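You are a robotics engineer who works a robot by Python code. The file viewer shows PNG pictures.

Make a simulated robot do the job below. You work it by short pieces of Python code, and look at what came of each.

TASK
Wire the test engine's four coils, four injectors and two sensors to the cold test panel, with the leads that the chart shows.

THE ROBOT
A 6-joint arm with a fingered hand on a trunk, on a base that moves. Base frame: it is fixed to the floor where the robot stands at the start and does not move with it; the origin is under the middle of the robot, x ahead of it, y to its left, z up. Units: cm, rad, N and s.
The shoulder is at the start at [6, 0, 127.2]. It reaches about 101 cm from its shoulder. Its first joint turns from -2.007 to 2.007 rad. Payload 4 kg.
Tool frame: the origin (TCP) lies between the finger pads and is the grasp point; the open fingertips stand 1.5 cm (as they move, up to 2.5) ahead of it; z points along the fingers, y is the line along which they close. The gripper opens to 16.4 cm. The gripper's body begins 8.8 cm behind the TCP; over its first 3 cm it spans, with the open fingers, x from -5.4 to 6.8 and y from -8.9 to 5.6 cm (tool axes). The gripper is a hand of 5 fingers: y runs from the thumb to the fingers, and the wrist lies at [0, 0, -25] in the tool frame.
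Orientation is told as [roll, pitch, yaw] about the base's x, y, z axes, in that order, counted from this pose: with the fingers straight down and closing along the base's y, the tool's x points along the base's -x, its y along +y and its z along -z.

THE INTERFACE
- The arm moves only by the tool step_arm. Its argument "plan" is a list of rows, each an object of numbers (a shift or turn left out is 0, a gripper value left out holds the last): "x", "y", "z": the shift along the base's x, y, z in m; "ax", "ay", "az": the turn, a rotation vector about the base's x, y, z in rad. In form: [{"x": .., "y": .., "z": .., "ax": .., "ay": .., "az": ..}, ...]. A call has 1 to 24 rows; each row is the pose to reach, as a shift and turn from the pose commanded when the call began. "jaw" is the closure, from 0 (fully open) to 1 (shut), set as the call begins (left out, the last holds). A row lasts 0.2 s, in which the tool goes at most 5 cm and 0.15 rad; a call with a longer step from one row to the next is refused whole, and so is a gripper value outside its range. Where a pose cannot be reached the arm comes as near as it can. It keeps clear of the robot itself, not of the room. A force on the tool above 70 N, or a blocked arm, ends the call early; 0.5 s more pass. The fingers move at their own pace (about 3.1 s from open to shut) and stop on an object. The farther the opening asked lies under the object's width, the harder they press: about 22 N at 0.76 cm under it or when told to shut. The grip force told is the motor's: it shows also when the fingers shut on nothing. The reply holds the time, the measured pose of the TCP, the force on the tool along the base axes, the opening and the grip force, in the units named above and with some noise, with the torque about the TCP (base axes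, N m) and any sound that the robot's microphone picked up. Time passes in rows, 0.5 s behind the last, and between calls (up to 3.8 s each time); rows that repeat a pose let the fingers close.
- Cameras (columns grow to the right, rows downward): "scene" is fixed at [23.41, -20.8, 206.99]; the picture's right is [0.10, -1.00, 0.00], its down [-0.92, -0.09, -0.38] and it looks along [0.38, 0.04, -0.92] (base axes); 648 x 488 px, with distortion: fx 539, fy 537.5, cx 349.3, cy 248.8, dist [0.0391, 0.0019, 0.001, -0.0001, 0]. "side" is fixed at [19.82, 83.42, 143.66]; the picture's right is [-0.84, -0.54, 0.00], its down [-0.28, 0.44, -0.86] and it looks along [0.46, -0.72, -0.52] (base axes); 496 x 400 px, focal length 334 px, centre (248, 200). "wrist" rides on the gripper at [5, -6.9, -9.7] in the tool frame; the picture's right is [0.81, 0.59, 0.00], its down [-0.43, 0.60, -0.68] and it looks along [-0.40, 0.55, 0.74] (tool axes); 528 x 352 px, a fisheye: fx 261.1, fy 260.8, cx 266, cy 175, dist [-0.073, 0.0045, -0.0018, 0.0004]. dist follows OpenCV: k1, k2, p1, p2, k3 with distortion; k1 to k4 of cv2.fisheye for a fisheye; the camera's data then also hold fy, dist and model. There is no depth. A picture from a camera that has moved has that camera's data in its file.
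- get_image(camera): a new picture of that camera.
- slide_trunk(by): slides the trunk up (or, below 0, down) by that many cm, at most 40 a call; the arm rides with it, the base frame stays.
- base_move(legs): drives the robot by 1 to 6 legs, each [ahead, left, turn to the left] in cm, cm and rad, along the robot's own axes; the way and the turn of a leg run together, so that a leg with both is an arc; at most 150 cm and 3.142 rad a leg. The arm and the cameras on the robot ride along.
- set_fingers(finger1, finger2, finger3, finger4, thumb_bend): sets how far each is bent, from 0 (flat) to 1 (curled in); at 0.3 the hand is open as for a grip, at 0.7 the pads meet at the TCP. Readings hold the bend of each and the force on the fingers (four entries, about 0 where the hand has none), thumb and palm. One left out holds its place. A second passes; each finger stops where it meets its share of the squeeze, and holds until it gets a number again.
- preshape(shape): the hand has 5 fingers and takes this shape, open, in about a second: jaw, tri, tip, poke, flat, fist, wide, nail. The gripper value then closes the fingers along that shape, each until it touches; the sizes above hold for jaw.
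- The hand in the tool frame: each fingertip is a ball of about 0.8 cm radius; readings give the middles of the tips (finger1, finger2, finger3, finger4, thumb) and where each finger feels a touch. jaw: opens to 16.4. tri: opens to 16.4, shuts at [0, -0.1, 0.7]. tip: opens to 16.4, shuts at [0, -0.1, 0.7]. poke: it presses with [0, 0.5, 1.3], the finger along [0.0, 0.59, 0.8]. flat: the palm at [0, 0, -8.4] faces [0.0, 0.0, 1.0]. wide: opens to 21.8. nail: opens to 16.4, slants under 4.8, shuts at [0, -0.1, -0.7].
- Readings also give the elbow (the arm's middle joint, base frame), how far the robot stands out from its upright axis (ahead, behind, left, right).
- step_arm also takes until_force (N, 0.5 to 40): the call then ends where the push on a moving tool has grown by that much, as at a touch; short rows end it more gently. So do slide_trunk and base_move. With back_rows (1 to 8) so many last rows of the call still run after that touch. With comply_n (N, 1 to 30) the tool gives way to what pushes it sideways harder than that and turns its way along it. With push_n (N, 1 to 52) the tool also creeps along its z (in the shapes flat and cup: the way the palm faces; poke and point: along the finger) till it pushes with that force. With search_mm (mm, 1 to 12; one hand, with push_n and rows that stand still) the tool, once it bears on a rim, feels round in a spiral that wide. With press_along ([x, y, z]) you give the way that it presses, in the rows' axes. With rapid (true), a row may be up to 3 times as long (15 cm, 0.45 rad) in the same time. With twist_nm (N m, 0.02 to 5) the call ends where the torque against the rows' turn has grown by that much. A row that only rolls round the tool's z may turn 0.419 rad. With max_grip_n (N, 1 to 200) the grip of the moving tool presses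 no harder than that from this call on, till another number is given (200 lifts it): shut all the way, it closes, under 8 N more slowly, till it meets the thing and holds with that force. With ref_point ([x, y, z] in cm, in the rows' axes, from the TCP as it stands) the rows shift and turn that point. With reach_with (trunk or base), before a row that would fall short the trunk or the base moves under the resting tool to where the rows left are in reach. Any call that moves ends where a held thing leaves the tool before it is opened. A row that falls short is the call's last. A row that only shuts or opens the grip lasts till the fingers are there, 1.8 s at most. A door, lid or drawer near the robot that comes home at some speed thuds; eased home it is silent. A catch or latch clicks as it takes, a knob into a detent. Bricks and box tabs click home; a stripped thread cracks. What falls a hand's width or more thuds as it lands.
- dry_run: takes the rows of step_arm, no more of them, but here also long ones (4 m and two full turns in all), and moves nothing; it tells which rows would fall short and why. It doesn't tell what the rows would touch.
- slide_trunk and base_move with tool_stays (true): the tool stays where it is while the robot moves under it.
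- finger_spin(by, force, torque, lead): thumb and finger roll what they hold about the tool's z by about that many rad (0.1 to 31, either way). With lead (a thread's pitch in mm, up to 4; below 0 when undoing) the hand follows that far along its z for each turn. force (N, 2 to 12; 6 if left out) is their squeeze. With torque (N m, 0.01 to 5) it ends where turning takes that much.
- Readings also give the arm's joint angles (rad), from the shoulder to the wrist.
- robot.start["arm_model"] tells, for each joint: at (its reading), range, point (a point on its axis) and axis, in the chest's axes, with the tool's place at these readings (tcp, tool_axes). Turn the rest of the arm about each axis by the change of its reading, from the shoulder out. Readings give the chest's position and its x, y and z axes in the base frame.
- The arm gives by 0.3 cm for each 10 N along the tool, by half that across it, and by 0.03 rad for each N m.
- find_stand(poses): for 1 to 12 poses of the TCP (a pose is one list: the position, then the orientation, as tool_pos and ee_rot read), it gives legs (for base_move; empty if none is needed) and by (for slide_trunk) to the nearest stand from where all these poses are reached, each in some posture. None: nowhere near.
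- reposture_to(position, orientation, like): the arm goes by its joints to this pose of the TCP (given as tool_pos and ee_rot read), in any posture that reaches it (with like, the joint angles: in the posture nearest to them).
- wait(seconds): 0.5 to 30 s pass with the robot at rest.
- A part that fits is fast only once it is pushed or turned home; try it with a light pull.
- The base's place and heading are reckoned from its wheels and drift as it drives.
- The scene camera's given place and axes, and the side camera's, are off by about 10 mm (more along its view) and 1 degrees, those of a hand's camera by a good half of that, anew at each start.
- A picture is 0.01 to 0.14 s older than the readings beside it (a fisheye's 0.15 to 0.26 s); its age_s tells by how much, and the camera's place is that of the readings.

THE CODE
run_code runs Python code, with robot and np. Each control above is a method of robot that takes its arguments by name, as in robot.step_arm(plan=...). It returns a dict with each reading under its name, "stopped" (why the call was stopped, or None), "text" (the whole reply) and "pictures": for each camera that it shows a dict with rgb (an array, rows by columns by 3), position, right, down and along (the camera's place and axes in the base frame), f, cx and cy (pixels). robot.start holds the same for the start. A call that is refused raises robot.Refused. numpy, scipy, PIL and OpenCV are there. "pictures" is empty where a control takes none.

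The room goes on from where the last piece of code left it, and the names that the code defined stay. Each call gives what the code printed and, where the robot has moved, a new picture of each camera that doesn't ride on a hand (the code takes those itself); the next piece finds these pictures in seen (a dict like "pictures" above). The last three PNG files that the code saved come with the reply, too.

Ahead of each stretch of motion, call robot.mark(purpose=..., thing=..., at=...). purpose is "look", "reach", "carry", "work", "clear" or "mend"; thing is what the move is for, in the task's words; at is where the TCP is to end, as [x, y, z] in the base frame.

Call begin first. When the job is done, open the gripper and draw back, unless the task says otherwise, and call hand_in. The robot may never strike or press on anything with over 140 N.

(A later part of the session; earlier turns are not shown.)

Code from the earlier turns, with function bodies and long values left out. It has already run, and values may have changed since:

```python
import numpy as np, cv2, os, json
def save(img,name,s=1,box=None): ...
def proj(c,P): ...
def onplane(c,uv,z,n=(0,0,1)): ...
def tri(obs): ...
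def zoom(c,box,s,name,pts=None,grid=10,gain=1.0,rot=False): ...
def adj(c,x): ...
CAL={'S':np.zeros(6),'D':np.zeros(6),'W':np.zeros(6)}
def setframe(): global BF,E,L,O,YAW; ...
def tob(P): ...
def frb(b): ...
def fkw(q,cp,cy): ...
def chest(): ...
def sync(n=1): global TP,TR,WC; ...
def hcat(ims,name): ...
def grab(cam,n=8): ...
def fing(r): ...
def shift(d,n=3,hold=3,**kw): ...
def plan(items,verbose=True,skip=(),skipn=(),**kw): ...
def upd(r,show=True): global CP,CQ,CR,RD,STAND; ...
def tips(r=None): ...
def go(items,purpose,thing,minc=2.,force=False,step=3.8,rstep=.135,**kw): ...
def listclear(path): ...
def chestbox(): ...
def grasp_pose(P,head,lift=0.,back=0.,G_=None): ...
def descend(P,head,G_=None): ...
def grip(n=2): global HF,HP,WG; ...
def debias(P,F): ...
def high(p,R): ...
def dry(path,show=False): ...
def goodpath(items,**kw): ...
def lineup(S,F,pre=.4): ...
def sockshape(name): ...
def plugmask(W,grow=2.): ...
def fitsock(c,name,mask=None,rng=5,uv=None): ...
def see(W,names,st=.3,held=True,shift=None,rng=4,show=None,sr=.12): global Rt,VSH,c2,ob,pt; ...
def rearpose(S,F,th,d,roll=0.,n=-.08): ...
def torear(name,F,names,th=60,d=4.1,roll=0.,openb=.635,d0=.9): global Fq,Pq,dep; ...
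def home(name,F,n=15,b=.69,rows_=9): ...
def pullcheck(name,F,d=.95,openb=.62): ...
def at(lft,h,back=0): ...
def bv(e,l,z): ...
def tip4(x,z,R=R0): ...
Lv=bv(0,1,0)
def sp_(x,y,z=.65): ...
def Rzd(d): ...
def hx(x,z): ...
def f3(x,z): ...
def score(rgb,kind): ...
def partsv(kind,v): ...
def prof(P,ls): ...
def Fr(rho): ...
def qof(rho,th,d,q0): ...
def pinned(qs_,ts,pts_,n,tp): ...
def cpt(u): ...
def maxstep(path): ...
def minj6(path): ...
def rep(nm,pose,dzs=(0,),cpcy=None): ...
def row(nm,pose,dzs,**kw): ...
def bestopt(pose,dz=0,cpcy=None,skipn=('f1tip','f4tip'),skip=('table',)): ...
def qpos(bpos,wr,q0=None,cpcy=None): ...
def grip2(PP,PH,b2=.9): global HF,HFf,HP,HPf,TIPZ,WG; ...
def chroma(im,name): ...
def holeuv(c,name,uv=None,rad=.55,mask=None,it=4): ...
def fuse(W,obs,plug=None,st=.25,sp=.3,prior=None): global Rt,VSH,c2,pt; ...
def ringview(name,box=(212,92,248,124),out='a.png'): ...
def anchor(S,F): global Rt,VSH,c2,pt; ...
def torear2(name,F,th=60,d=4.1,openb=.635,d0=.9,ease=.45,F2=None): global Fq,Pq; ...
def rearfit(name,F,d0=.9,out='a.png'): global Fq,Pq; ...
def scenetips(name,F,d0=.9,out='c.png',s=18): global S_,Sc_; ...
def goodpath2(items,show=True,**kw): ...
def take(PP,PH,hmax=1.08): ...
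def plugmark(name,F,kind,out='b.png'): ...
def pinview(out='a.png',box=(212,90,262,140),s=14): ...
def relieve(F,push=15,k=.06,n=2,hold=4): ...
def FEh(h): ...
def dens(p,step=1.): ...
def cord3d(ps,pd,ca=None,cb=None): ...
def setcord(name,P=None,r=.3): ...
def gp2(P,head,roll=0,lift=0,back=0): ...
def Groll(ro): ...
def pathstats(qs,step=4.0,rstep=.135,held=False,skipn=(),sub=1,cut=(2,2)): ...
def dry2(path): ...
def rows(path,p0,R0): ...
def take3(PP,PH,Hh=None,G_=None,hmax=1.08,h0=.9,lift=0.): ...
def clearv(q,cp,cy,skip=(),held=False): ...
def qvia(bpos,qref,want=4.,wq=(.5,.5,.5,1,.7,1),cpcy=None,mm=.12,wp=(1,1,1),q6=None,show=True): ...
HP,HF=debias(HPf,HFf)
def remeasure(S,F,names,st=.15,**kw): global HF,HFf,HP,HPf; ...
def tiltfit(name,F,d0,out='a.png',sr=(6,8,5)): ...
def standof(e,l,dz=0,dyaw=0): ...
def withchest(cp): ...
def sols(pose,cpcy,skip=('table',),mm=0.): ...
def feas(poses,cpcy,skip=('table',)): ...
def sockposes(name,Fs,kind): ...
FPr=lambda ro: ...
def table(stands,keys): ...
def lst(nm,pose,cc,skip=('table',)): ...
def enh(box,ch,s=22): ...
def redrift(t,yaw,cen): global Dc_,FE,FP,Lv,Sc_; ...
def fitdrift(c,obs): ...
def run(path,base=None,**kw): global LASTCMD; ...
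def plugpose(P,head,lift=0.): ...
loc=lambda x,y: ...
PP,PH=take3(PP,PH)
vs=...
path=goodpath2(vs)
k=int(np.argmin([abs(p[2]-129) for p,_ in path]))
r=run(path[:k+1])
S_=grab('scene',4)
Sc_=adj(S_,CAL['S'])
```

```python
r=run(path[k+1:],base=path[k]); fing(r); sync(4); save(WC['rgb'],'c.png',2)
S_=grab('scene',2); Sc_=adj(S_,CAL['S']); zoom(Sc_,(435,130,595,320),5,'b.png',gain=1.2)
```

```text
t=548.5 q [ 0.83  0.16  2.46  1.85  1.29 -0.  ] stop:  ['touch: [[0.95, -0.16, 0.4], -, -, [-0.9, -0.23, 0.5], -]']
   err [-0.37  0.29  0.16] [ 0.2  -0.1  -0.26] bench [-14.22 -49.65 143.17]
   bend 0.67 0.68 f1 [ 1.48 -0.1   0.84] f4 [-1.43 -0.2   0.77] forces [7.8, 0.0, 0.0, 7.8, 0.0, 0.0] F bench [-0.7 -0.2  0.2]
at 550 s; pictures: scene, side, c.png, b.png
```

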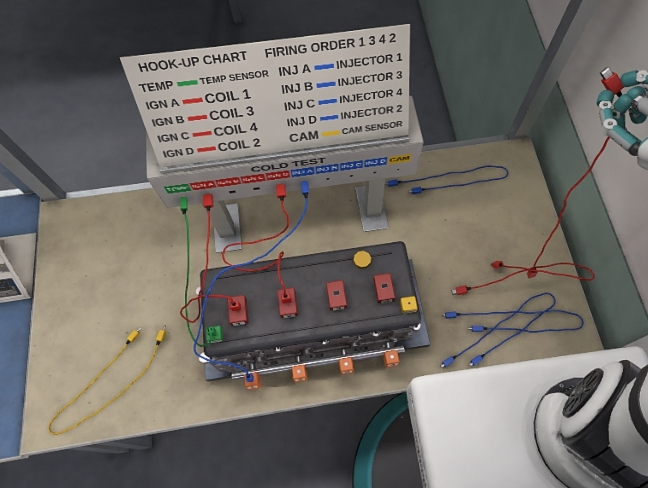

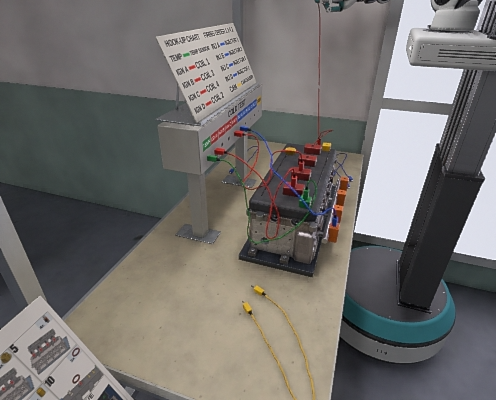

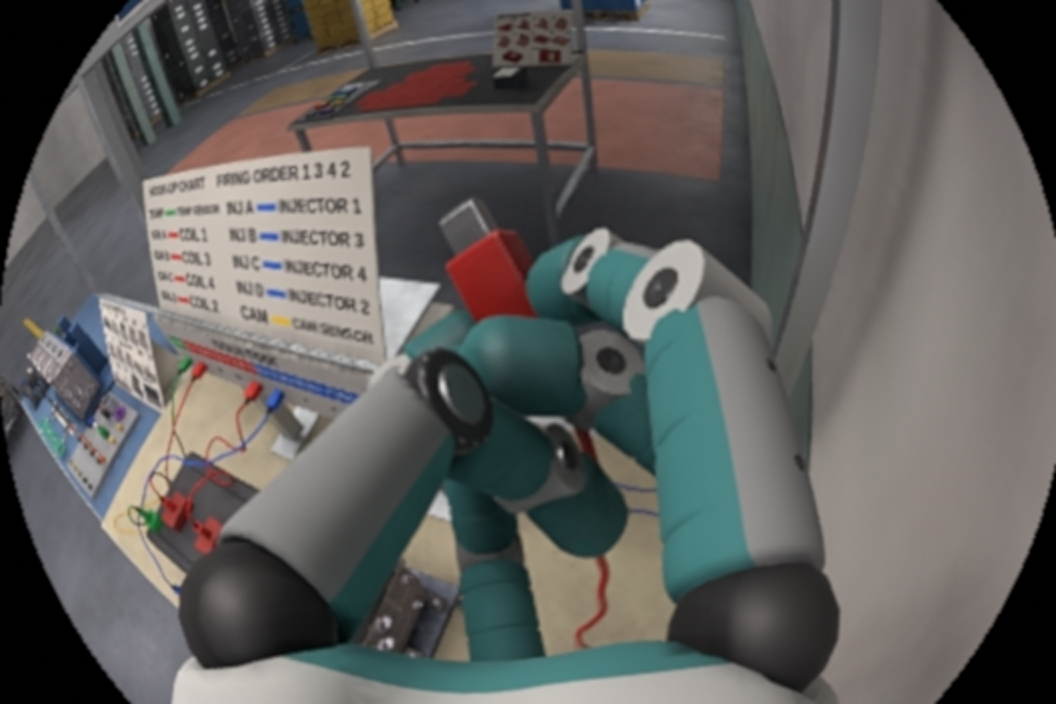

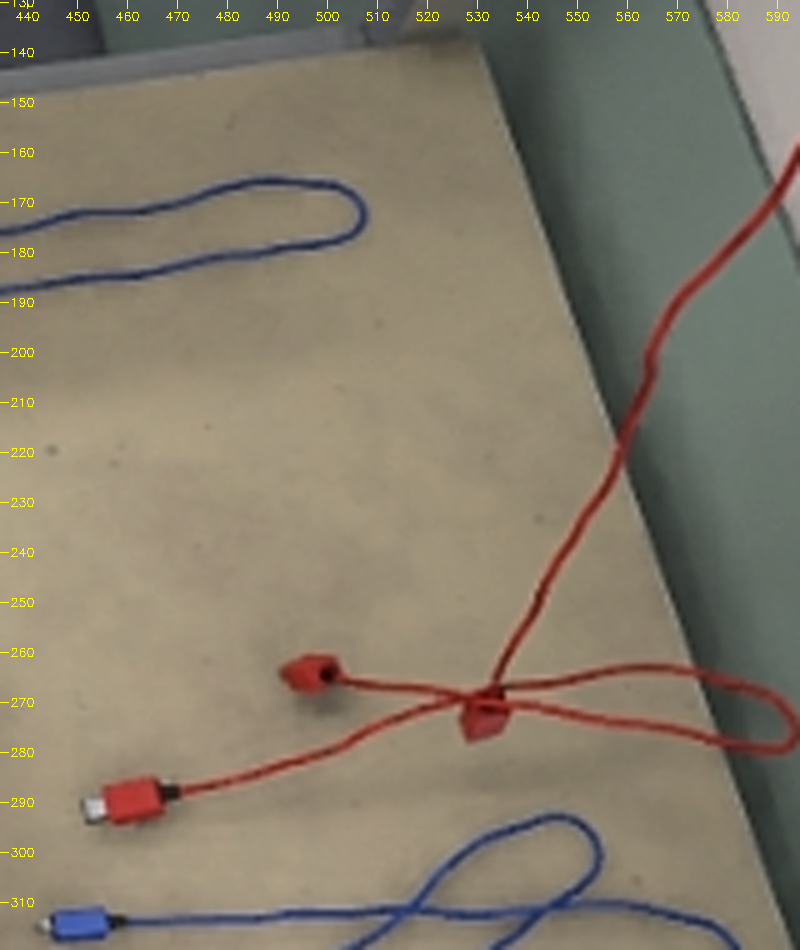

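```python
S_=grab('scene',8); Sc_=adj(S_,CAL['S']); D_=grab('side',8); Dc_=adj(D_,CAL['D'])
zoom(Sc_,(485,245,605,300),10,'a.png',gain=1.3); zoom(Dc_,(295,110,350,165),14,'b.png',gain=1.3,grid=5)
for z in (80,84,88): print(z,[tob(onplane(Sc_,u,z)).round(1) for u in ((532,268),(594,274),(560,263),(560,274))])
print(tob(onplane(Sc_,(461,289.5),74.8)),tob(onplane(Sc_,(496,264),75.5)))
```

```text
80 [array([-18.9, -55.7,  80. ]), array([-22.8, -70.3,  80. ]), array([-18.6, -63. ,  80. ]), array([-21.5, -62.1,  80. ])]
84 [array([-20.2, -54.1,  84. ]), array([-23.9, -68.2,  84. ]), array([-19.9, -61.1,  84. ]), array([-22.7, -60.2,  84. ])]
88 [array([-21.4, -52.4,  88. ]), array([-25.1, -66.1,  88. ]), array([-21.2, -59.2,  88. ]), array([-23.9, -58.4,  88. ])]
[-20.17 -38.35  74.8 ] [-14.95 -48.76  75.5 ]
at 550 s; pictures: a.png, b.png
```

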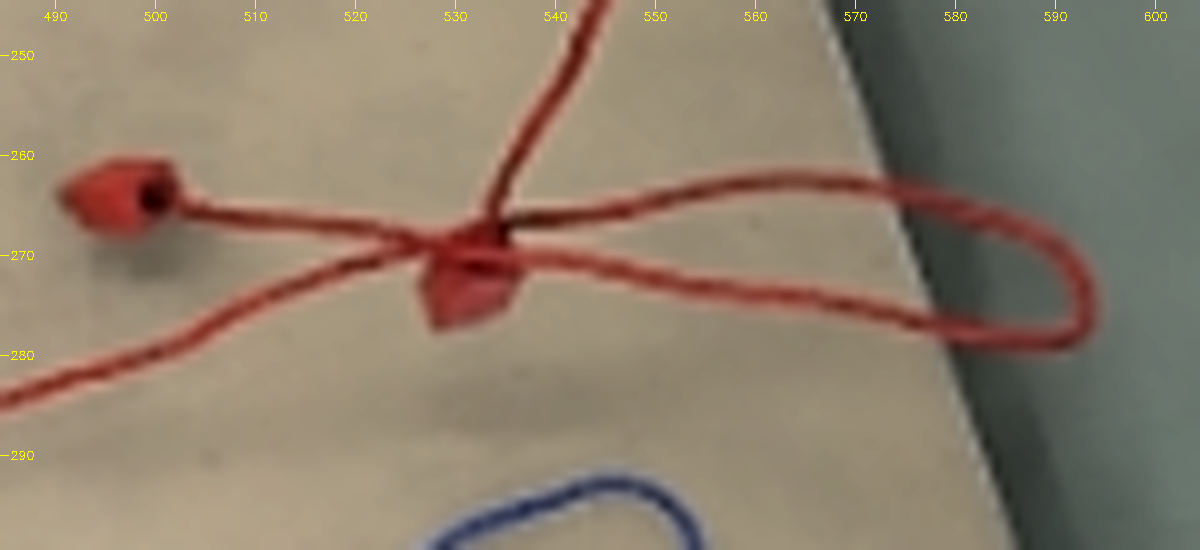

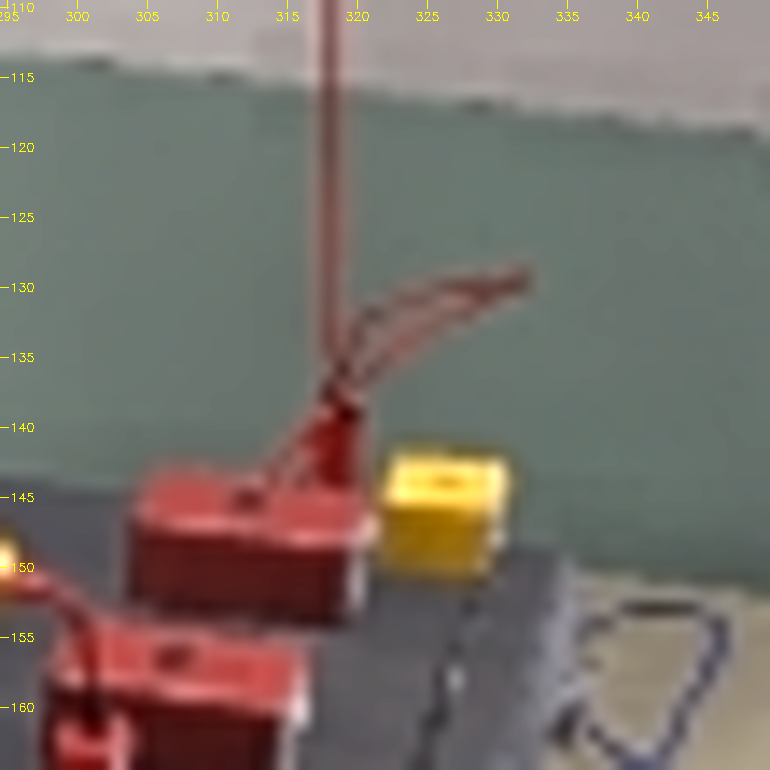

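```python
print(tob(tri([(Sc_,(532.5,268)),(Dc_,(319,138.5))])[0]),tob(tri([(Sc_,(593.5,275)),(Dc_,(332,129.5))])[0]))
def hangpt(q):
    p,R=fkw(q,*chest())[:2]; a=R@HF[:,0]; return tob(p+R@HP-a*2.3-a*[1,1,0]*5).round(1)
print(hangpt(CQ))
vs=[qvia(b,qr,q6=.28,wp=(1,1,1),want=4.5,wq=(.5,.5,.5,1,2,1)) for b,qr in [((-12,-52,136.5),[.8,.3,2.4,2.1,1.2,0]),((-6,-59,135.5),[.8,.4,2.3,2.4,1.1,0])]]
print([hangpt(q) for q in vs])
path=goodpath2(vs)
if path: listclear(path)
```

```text
[-20.84 -53.65  85.25] [-25.05 -67.    85.76]
[-16.8 -53.4 142. ]
   via [-12.  -52.  136.5] [ 0.76  0.33  2.45  2.07  1.2  -0.  ] (8.8, 'wall', 'wrist') plug dir [0.63 0.4  0.66] from i1 86
   via [ -6.  -59.  135.5] [ 0.68  0.44  2.3   2.39  1.1  -0.  ] (7.7, 'wall', 'wrist') plug dir [0.7  0.2  0.69] from i1 93
[array([-15.4, -54.7, 135.2]), array([ -9.9, -60.5, 134.2])]
rows 6 margin 0.11 dq 0.12 q end [ 0.68  0.44  2.3   2.39  1.1  -0.  ] min clear [(7.7, 'wall', 'wrist', 5), (8.0, 'wall', 'wrist', 0)] end (7.7, 'wall', 'wrist', 5)
   way [[-14, -50, 141], [-13, -51, 138], [-11, -53, 136], [-9, -55, 135], [-7, -58, 135], [-6, -59, 136]] min|j6| 1.100 dry True
0 [-14. -50. 141.] [0.81 0.21 2.46 1.9  1.27 0.  ] [(8.0, 'wall', 'wrist'), (15.3, 'chest', 'wrist')]
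2 [-11. -53. 136.] [0.75 0.35 2.43 2.12 1.18 0.  ] [(8.9, 'wall', 'wrist'), (14.5, 'chest', 'wrist')]
4 [ -7. -58. 135.] [0.69 0.43 2.33 2.35 1.11 0.  ] [(8.0, 'wall', 'wrist'), (18.2, 'chest', 'wrist')]
at 550 s; pictures: scene, side
```

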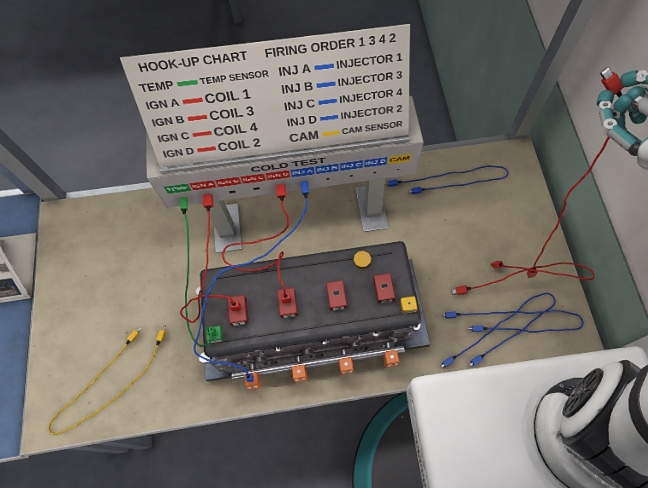

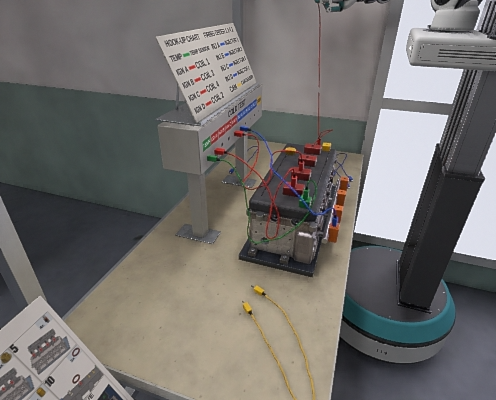

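```python
vs=[qvia(b,qr,q6=.28,wp=(1,1,1),want=4.8,wq=(.5,.5,.5,1,2,1)) for b,qr in [((-13.5,-51.5,137.3),[.8,.3,2.4,2.1,1.2,0]),((-9,-61,137),[.8,.4,2.3,2.4,1.1,0])]]
print([hangpt(q) for q in vs]); path=plan(vs,step=2.,rstep=.08); print(dry(path))
robot.mark(purpose='mend',thing='red lead: slide its far plug out of the other red lead\'s loop',at=path[-1][0].round(1).tolist())
r=run(path); fing(r)
S_=grab('scene',4); Sc_=adj(S_,CAL['S']); zoom(Sc_,(445,200,625,320),6,'a.png',gain=1.3)
```

```text
via [-13.5 -51.5 137.3] [ 0.81  0.29  2.45  1.94  1.22 -0.  ] (7.7, 'wall', 'wrist') plug dir [0.59 0.49 0.64] from i1 86
   via [ -9. -61. 137.] [ 0.75  0.37  2.36  2.39  1.1  -0.  ] (6.6, 'wall', 'f1pip') plug dir [0.71 0.16 0.69] from i1 94
[array([-16.6, -54.7, 136. ]), array([-12.9, -62.3, 135.7])]
rows 10 margin 0.11 dq 0.08 q end [ 0.75  0.37  2.36  2.39  1.1  -0.  ] min clear [(6.6, 'wall', 'f1pip', 9), (7.2, 'wall', 'wrist', 8)] end (6.6, 'wall', 'f1pip', 9)
   way [[-14, -50, 142], [-14, -50, 140], [-14, -51, 138], [-13, -52, 137], [-12, -53, 136], [-11, -55, 136], [-11, -57, 136], [-10, -59, 136], [-9, -60, 137], [-9, -61, 137]]
True
t=552.6 q [0.75 0.36 2.36 2.37 1.09 0.01] stop:  ['touch: [[0.98, -0.16, 0.55], -, -, [-0.89, -0.16, 0.47], -]']
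   err [ 0.26 -0.36  0.05] [-0.1   0.27  0.21] bench [ -8.83 -61.41 137.05]
   bend 0.67 0.68 f1 [ 1.48 -0.1   0.84] f4 [-1.43 -0.2   0.77] forces [7.8, 0.1, 0.0, 7.9, 0.0, 0.0] F bench [ 0.4  0.6 -0.2]
at 553 s; pictures: scene, side, a.png
```

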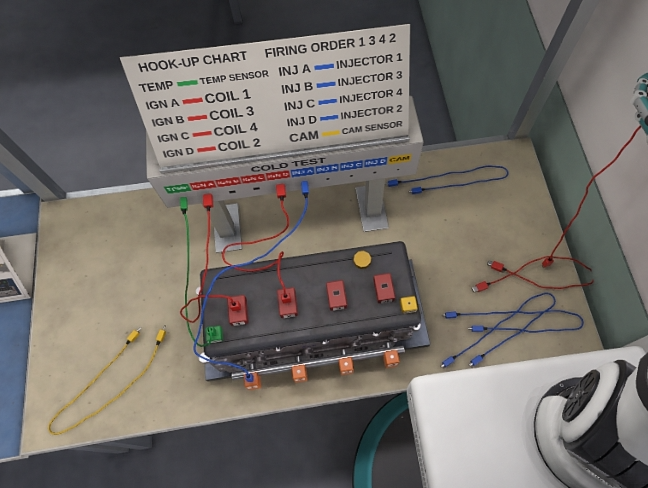

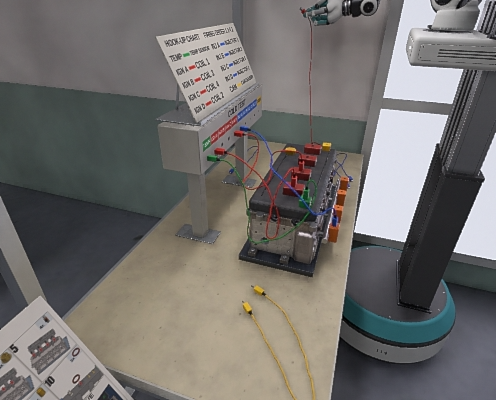

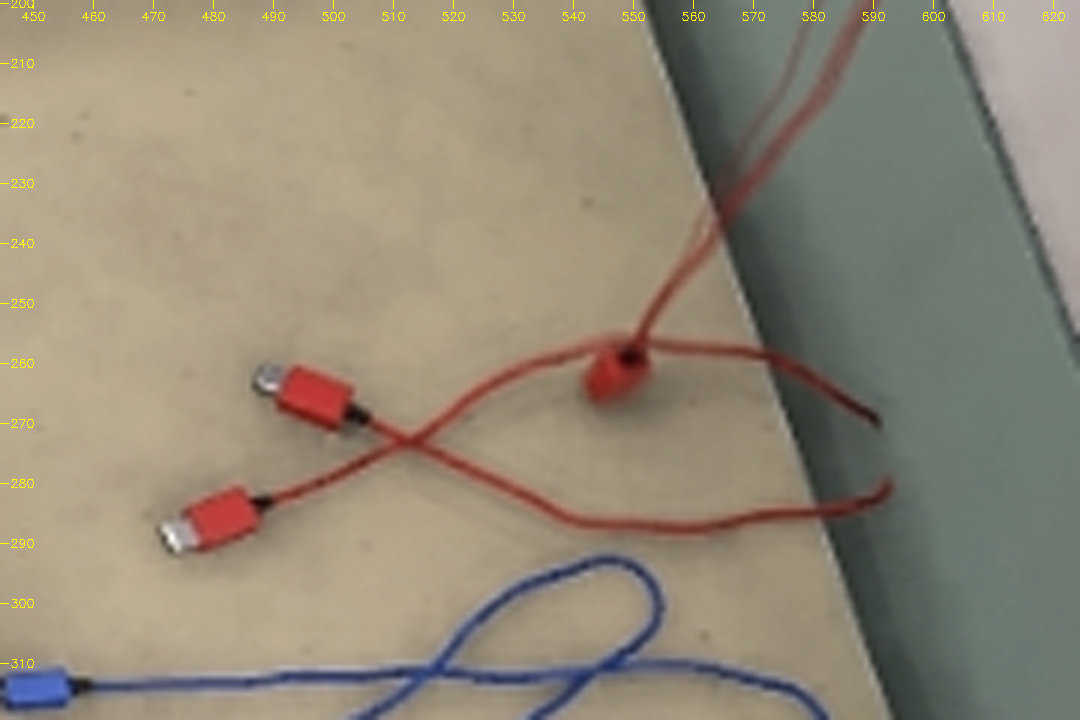

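```python
r=shift(-E*6+Lv*2,n=4,hold=2)
S_=grab('scene',2); Sc_=adj(S_,CAL['S']); zoom(Sc_,(445,200,625,320),6,'a.png',gain=1.3)
```

```text
t=556.3 q [ 0.84  0.27  2.52  2.31  1.17 -0.02] stop:  ['touch: [[1.05, -0.25, 0.49], -, -, [-0.88, -0.25, 0.5], -]']
   bend 0.67 0.68 f1 [ 1.48 -0.1   0.84] f4 [-1.43 -0.2   0.77] forces [7.8, 0.0, 0.0, 7.8, 0.0, 0.0] F bench [-0.2  0.2 -0.2]
   bench [-14.9  -59.3  136.92]
at 556 s; pictures: scene, side, a.png
```

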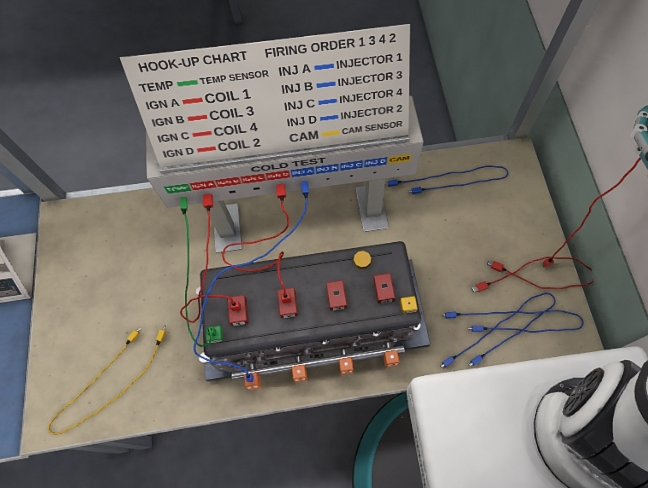

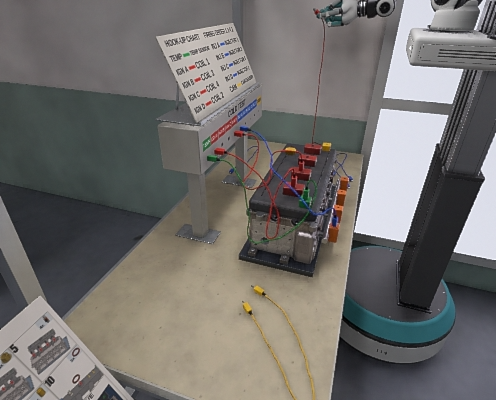

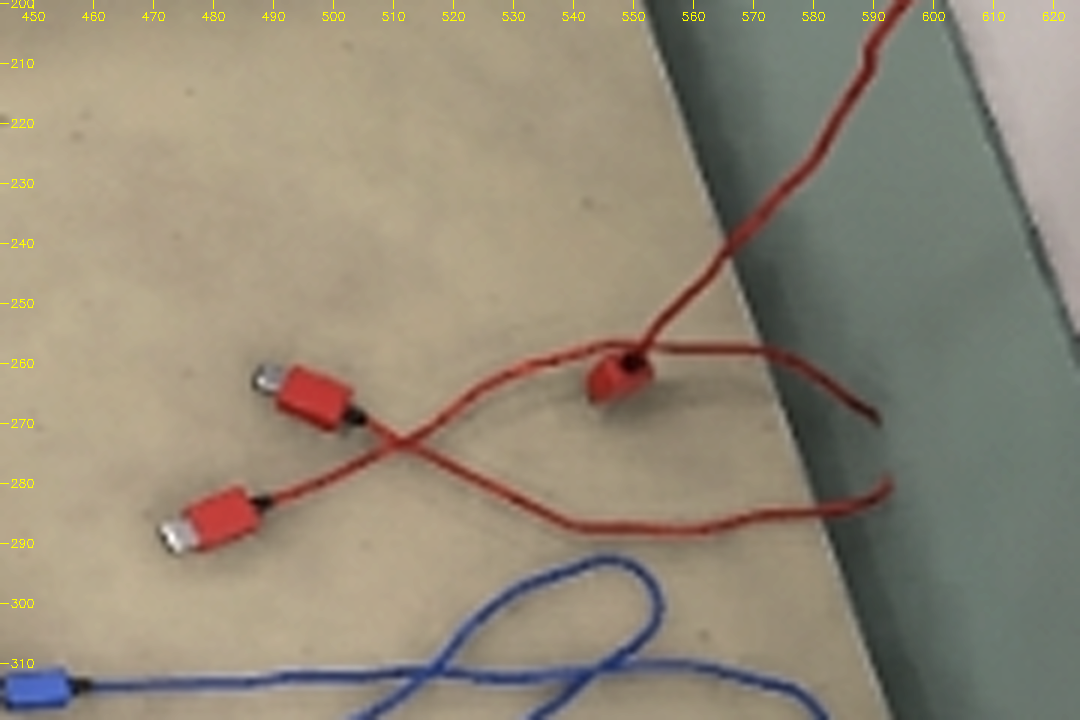

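```python
q_=qvia((-19,-58,138.3),[.9,.2,2.45,2.0,1.15,0],q6=.28,wp=(2,1,2),want=4.8,wq=(.5,.5,.5,1,1,1),mm=.07); print(hangpt(CQ),hangpt(q_))
path=plan([q_],step=2.,rstep=.08); print(dry(path))
r=run(path+[path[-1]]*2); fing(r)
S_=grab('scene',2); Sc_=adj(S_,CAL['S']); zoom(Sc_,(445,200,625,320),6,'a.png',gain=1.3)
```

```text
via [-19.  -58.  138.3] [ 1.01  0.21  2.5   1.87  1.2  -0.  ] (5.0, 'wall', 'wrist') plug dir [0.67 0.42 0.61] from i1 90
[-19.  -60.4 135.9] [-22.7 -60.9 137.1]
rows 5 margin 0.05 dq 0.11 q end [ 1.01  0.21  2.5   1.87  1.2  -0.  ] min clear [(5.0, 'wall', 'wrist', 4), (5.4, 'wall', 'wrist', 3)] end (5.0, 'wall', 'wrist', 4)
   way [[-15, -59, 137], [-16, -59, 138], [-17, -58, 138], [-18, -58, 138], [-19, -58, 138]]
True
t=557.8 q [ 1.01  0.2   2.51  1.89  1.2  -0.01] stop:  ['touch: [[1.07, -0.2, 0.46], -, -, [-0.87, -0.24, 0.45], -]']
   err [-0.08  0.15 -0.05] [ 0.1  -0.15 -0.44] bench [-19.03 -57.85 138.24]
   bend 0.67 0.68 f1 [ 1.48 -0.1   0.84] f4 [-1.46 -0.23  0.85] forces [7.9, 0.0, 0.0, 8.0, 0.0, 0.0] F bench [-0.2  0.2 -0.4]
at 558 s; pictures: scene, side, a.png
```

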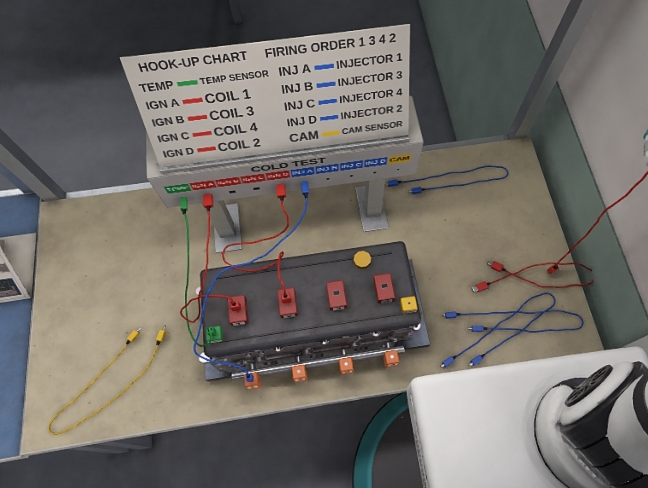

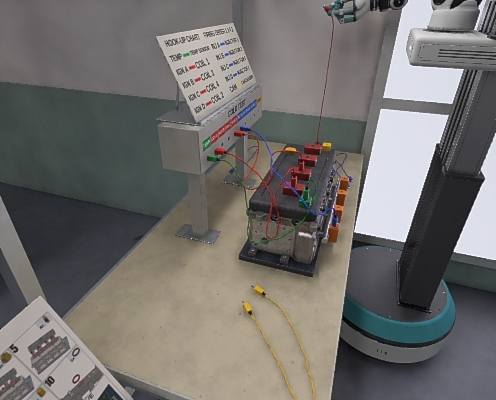

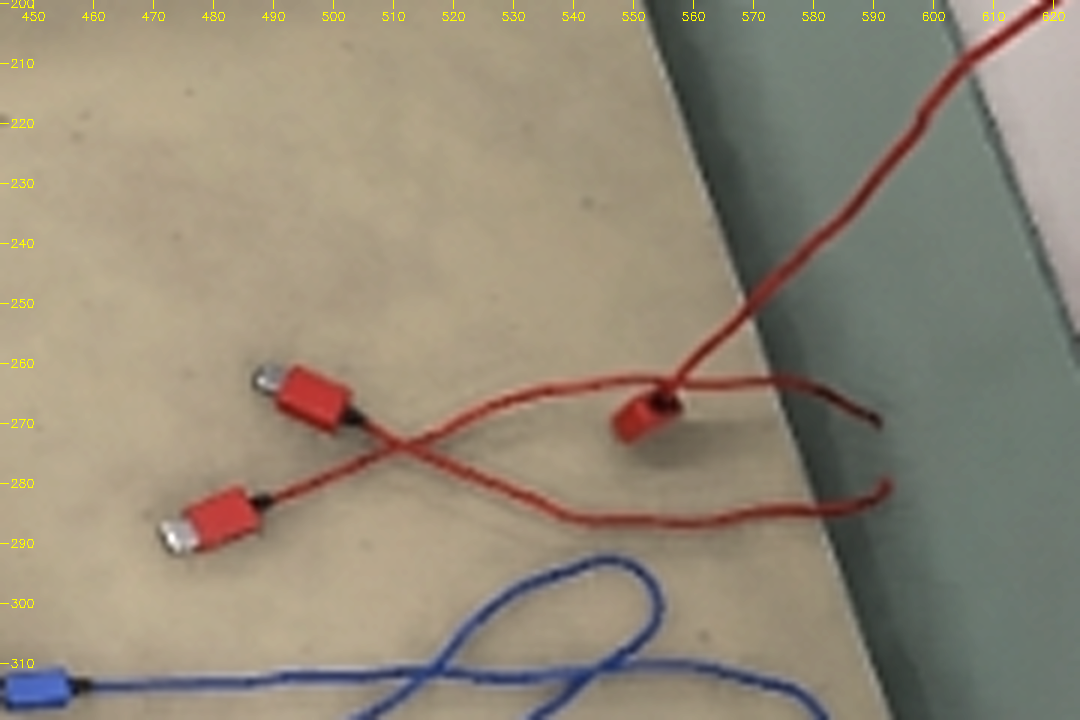

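```python
q_=qvia((-21,-56.5,131.5),[1.0,.35,2.45,1.9,1.15,0],q6=.28,wp=(2,1,2),want=4.8,wq=(.5,.5,.5,1,1,1),mm=.07); print(hangpt(CQ),hangpt(q_))
path=plan([q_],step=1.5,rstep=.08); print(dry(path))
r=run(path+[path[-1]]); fing(r)
S_=grab('scene',2); Sc_=adj(S_,CAL['S']); zoom(Sc_,(475,230,615,310),8,'a.png',gain=1.3)
```

```text
via [-21.  -56.5 131.5] [ 1.06  0.39  2.5   1.8   1.23 -0.  ] (4.8, 'wall', 'wrist') plug dir [0.71 0.35 0.61] from i1 85
[-22.7 -60.6 137.2] [-24.9 -58.9 130.2]
rows 6 margin 0.06 dq 0.04 q end [ 1.06  0.39  2.5   1.8   1.23 -0.  ] min clear [(4.8, 'wall', 'wrist', 3), (4.8, 'wall', 'wrist', 4)] end (4.8, 'wall', 'wrist', 5)
   way [[-19, -58, 137], [-20, -58, 136], [-20, -57, 135], [-20, -57, 133], [-21, -57, 132], [-21, -57, 131]]
True
t=563.9 q [1.06 0.38 2.49 1.79 1.24 0.01] stop:  ['touch: [[1.01, -0.16, 0.48], -, -, [-0.84, -0.19, 0.41], -]']
   err [ 0.31 -0.09  0.32] [-0.04 -0.31  0.25] bench [-20.69 -56.66 131.81]
   bend 0.67 0.68 f1 [ 1.48 -0.1   0.84] f4 [-1.46 -0.23  0.85] forces [7.9, 0.0, 0.1, 8.0, 0.0, 0.0] F bench [-0.1  0.8  0.3]
at 564 s; pictures: scene, side, a.png
```

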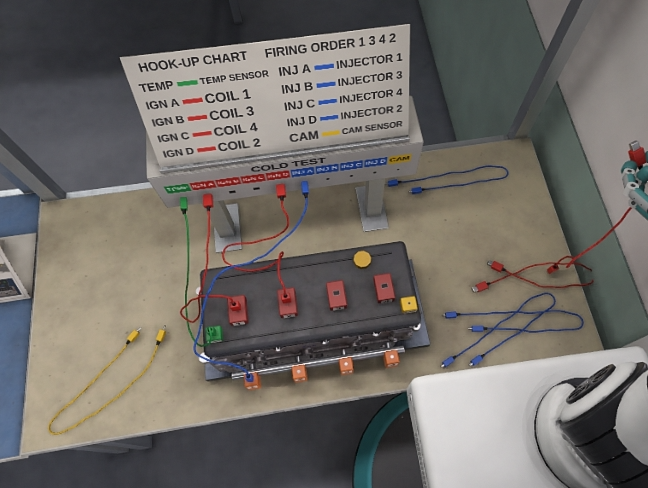

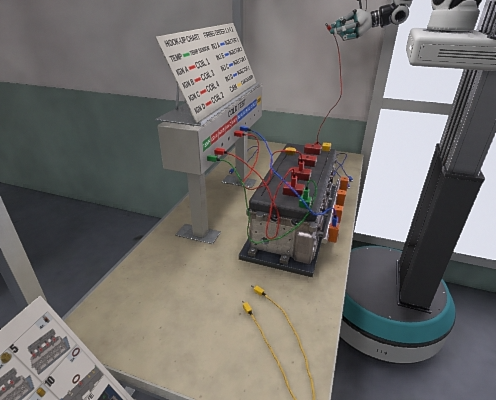

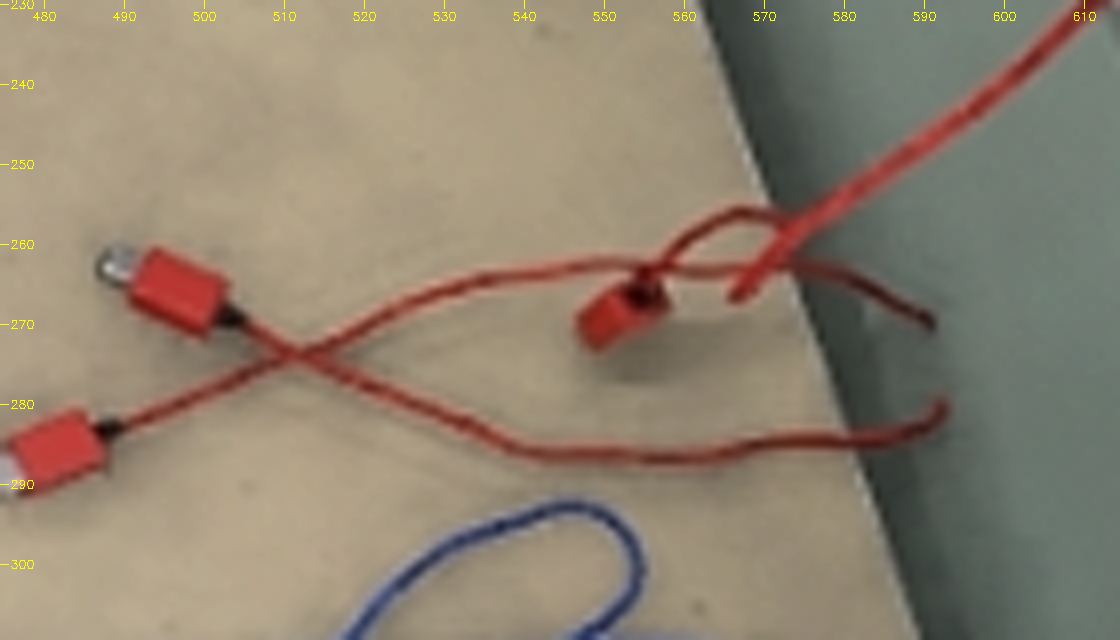

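```python
import inspect
S_=grab('scene',16); D_=grab('side',8); sync()
print(TP,tob(TP),CQ)
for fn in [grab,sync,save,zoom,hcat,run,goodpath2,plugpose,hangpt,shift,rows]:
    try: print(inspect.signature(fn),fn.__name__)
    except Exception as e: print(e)
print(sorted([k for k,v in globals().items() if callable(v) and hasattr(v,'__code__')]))
```

```text
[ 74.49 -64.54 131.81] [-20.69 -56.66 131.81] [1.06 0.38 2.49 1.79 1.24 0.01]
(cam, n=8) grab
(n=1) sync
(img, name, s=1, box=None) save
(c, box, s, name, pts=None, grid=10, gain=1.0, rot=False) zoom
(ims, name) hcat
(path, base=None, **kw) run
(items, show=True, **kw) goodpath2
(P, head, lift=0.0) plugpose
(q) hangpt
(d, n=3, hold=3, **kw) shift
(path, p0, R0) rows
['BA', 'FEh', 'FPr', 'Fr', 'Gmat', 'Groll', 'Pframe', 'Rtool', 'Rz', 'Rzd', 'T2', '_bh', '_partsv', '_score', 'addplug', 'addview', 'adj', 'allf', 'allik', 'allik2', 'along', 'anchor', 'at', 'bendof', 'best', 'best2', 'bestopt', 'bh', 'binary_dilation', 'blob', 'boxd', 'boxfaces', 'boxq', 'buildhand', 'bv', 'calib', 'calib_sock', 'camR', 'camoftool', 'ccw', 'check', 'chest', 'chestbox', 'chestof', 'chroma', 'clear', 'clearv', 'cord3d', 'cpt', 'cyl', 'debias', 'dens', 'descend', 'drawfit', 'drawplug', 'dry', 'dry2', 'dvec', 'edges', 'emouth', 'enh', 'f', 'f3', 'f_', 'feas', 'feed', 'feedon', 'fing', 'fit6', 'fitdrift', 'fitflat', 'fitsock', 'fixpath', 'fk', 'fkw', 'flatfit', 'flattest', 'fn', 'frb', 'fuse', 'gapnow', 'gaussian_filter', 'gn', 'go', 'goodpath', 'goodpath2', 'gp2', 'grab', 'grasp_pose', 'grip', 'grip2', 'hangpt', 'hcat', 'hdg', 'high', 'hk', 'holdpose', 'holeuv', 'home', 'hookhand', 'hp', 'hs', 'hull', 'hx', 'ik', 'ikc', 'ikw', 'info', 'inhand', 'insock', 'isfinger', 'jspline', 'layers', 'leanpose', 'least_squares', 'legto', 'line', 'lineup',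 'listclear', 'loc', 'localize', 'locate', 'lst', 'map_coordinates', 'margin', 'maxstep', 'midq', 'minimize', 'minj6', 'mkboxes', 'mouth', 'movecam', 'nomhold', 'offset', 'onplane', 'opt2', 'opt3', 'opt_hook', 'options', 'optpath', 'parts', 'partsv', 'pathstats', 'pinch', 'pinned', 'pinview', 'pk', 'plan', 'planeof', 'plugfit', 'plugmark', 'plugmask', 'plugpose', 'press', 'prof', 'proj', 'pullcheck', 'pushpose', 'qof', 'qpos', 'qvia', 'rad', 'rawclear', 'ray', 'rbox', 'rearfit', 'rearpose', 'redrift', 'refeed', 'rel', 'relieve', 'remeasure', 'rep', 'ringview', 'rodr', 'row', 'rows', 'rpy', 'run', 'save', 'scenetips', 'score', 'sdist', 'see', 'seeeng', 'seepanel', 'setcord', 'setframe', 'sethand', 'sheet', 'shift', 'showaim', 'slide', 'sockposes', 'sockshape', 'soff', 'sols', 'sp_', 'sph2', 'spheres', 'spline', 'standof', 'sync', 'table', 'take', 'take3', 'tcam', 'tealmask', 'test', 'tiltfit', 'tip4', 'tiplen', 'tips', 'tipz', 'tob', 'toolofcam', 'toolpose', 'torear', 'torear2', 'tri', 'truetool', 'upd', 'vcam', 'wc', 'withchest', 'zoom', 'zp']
at 564 s; pictures: none, as the robot has not moved
```

```python
from PIL import Image
def up(img,box,s,name,gain=1.0):
    x0,y0,x1,y1=box
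    a=np.clip(img[y0:y1,x0:x1].astype(float)*gain,0,255).astype(np.uint8)
    im=Image.fromarray(a).resize((int((x1-x0)*s),int((y1-y0)*s)),Image.BICUBIC); im.save(name)
up(S_['rgb'],(0,0,648,488),1.6,'a.png')
up(S_['rgb'],(400,200,648,400),5,'b.png')
up(WC['rgb'],(0,0,528,352),2,'c.png')
```

```text
at 564 s; pictures: a.png, b.png, c.png
```

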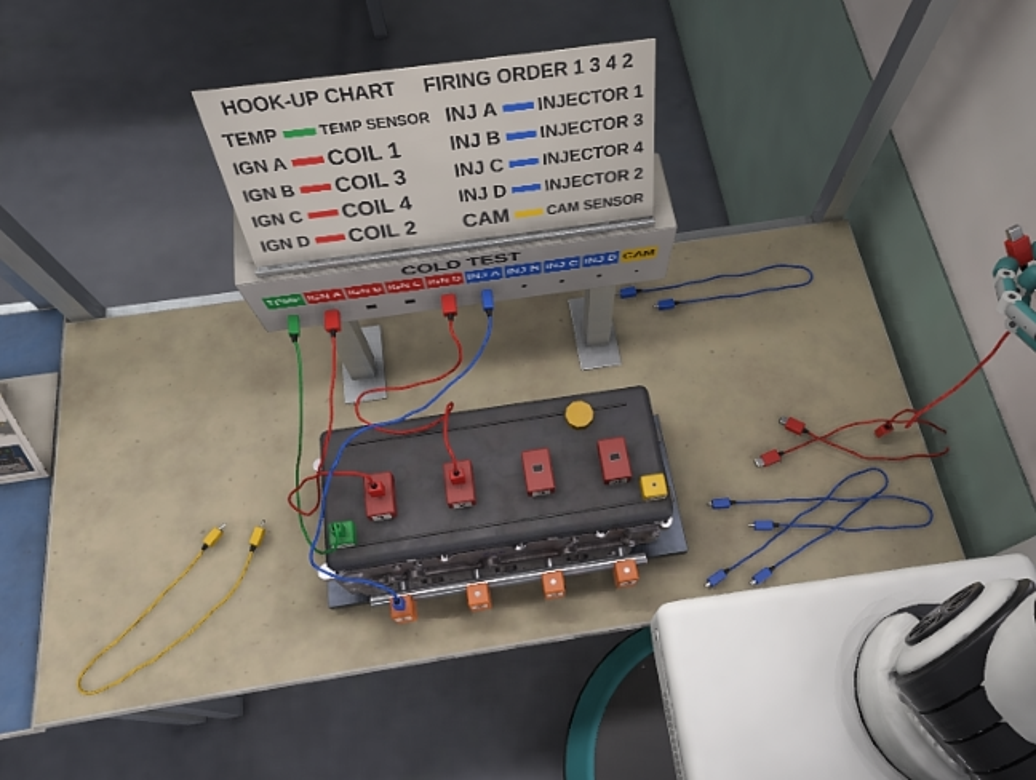

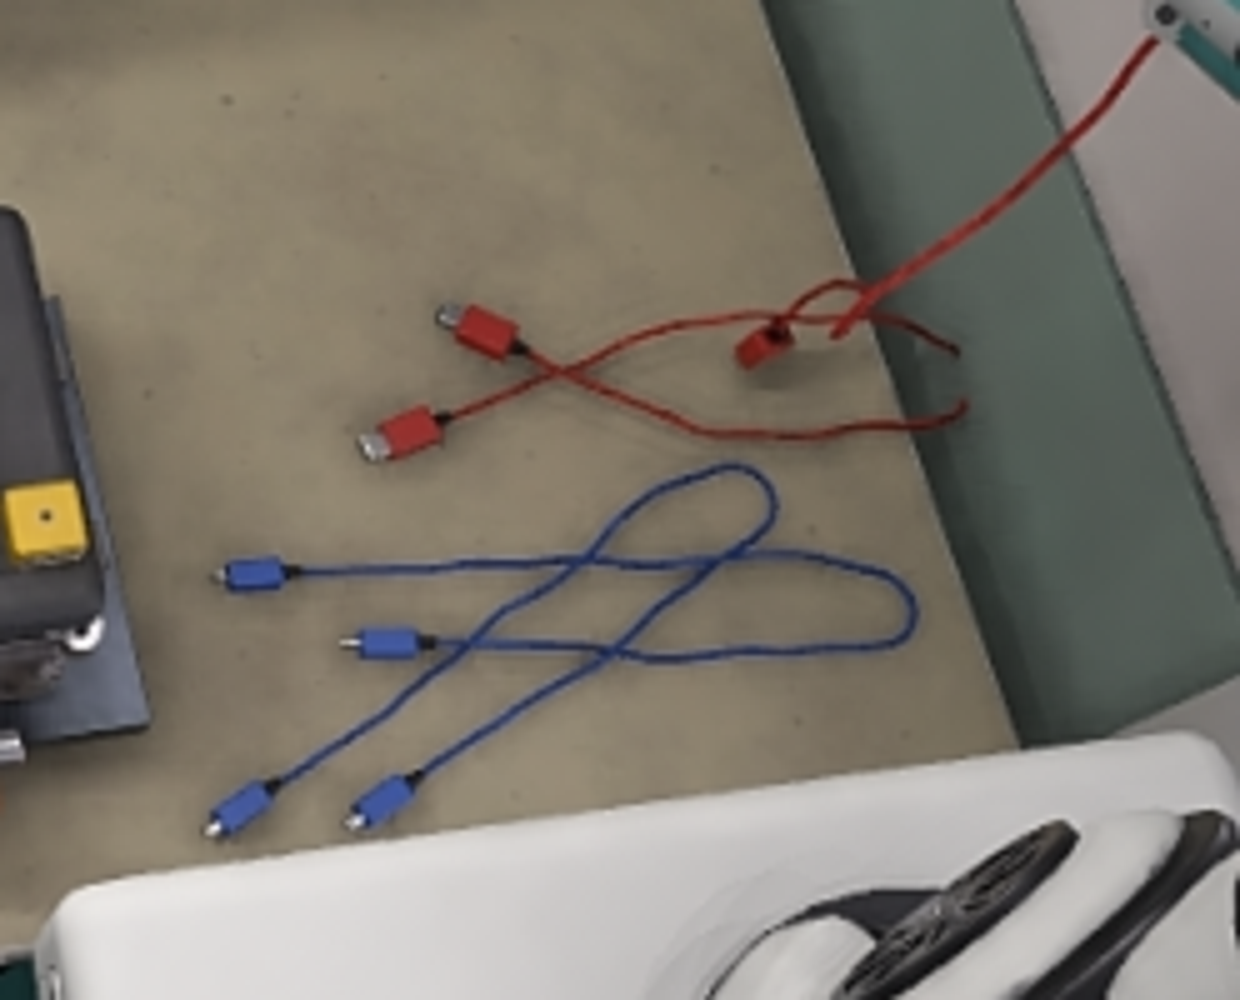

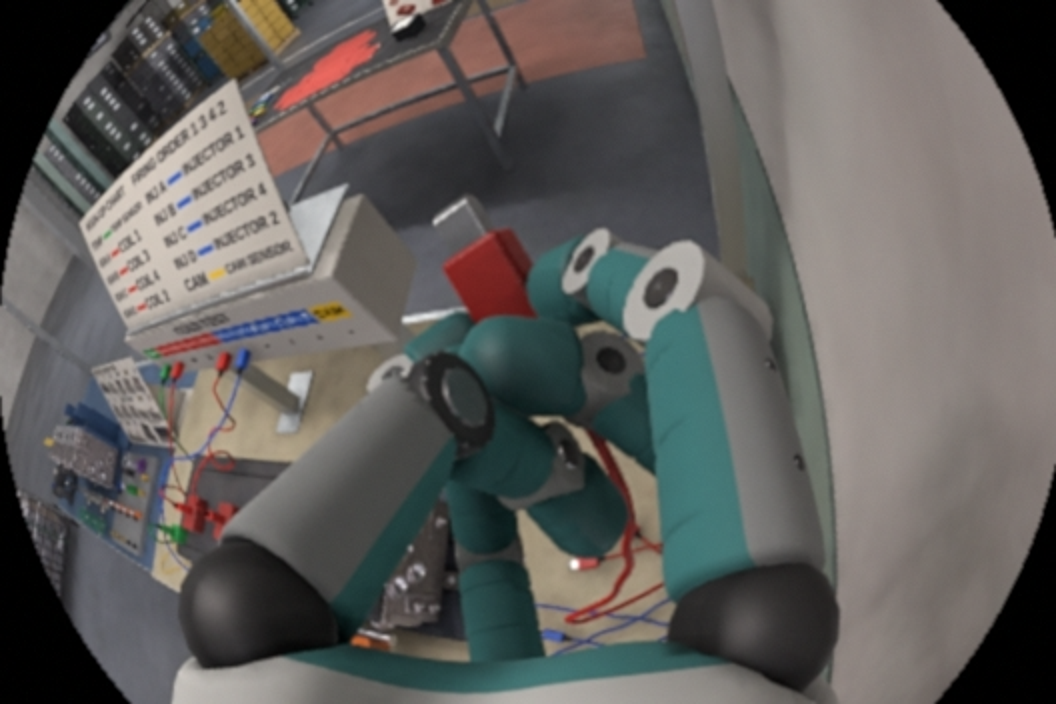

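```python
S_=grab('scene',32); D_=grab('side',24); sync(12)
Sc_=adj(S_,CAL['S']); Dc_=adj(D_,CAL['D'])
zoom(S_,(530,235,610,300),14,'a.png',gain=1.4)
u=proj(Dc_,frb([-18,-61,76]));print(u)
u=np.ravel(u)
zoom(D_,(int(u[0])-50,int(u[1])-70,int(u[0])+50,int(u[1])+30),9,'b.png',gain=1.3)
zoom(WC,(250,200,370,340),7,'c.png',gain=1.1)
```

```text
[[313.08 149.72]]
at 564 s; pictures: a.png, b.png, c.png
```

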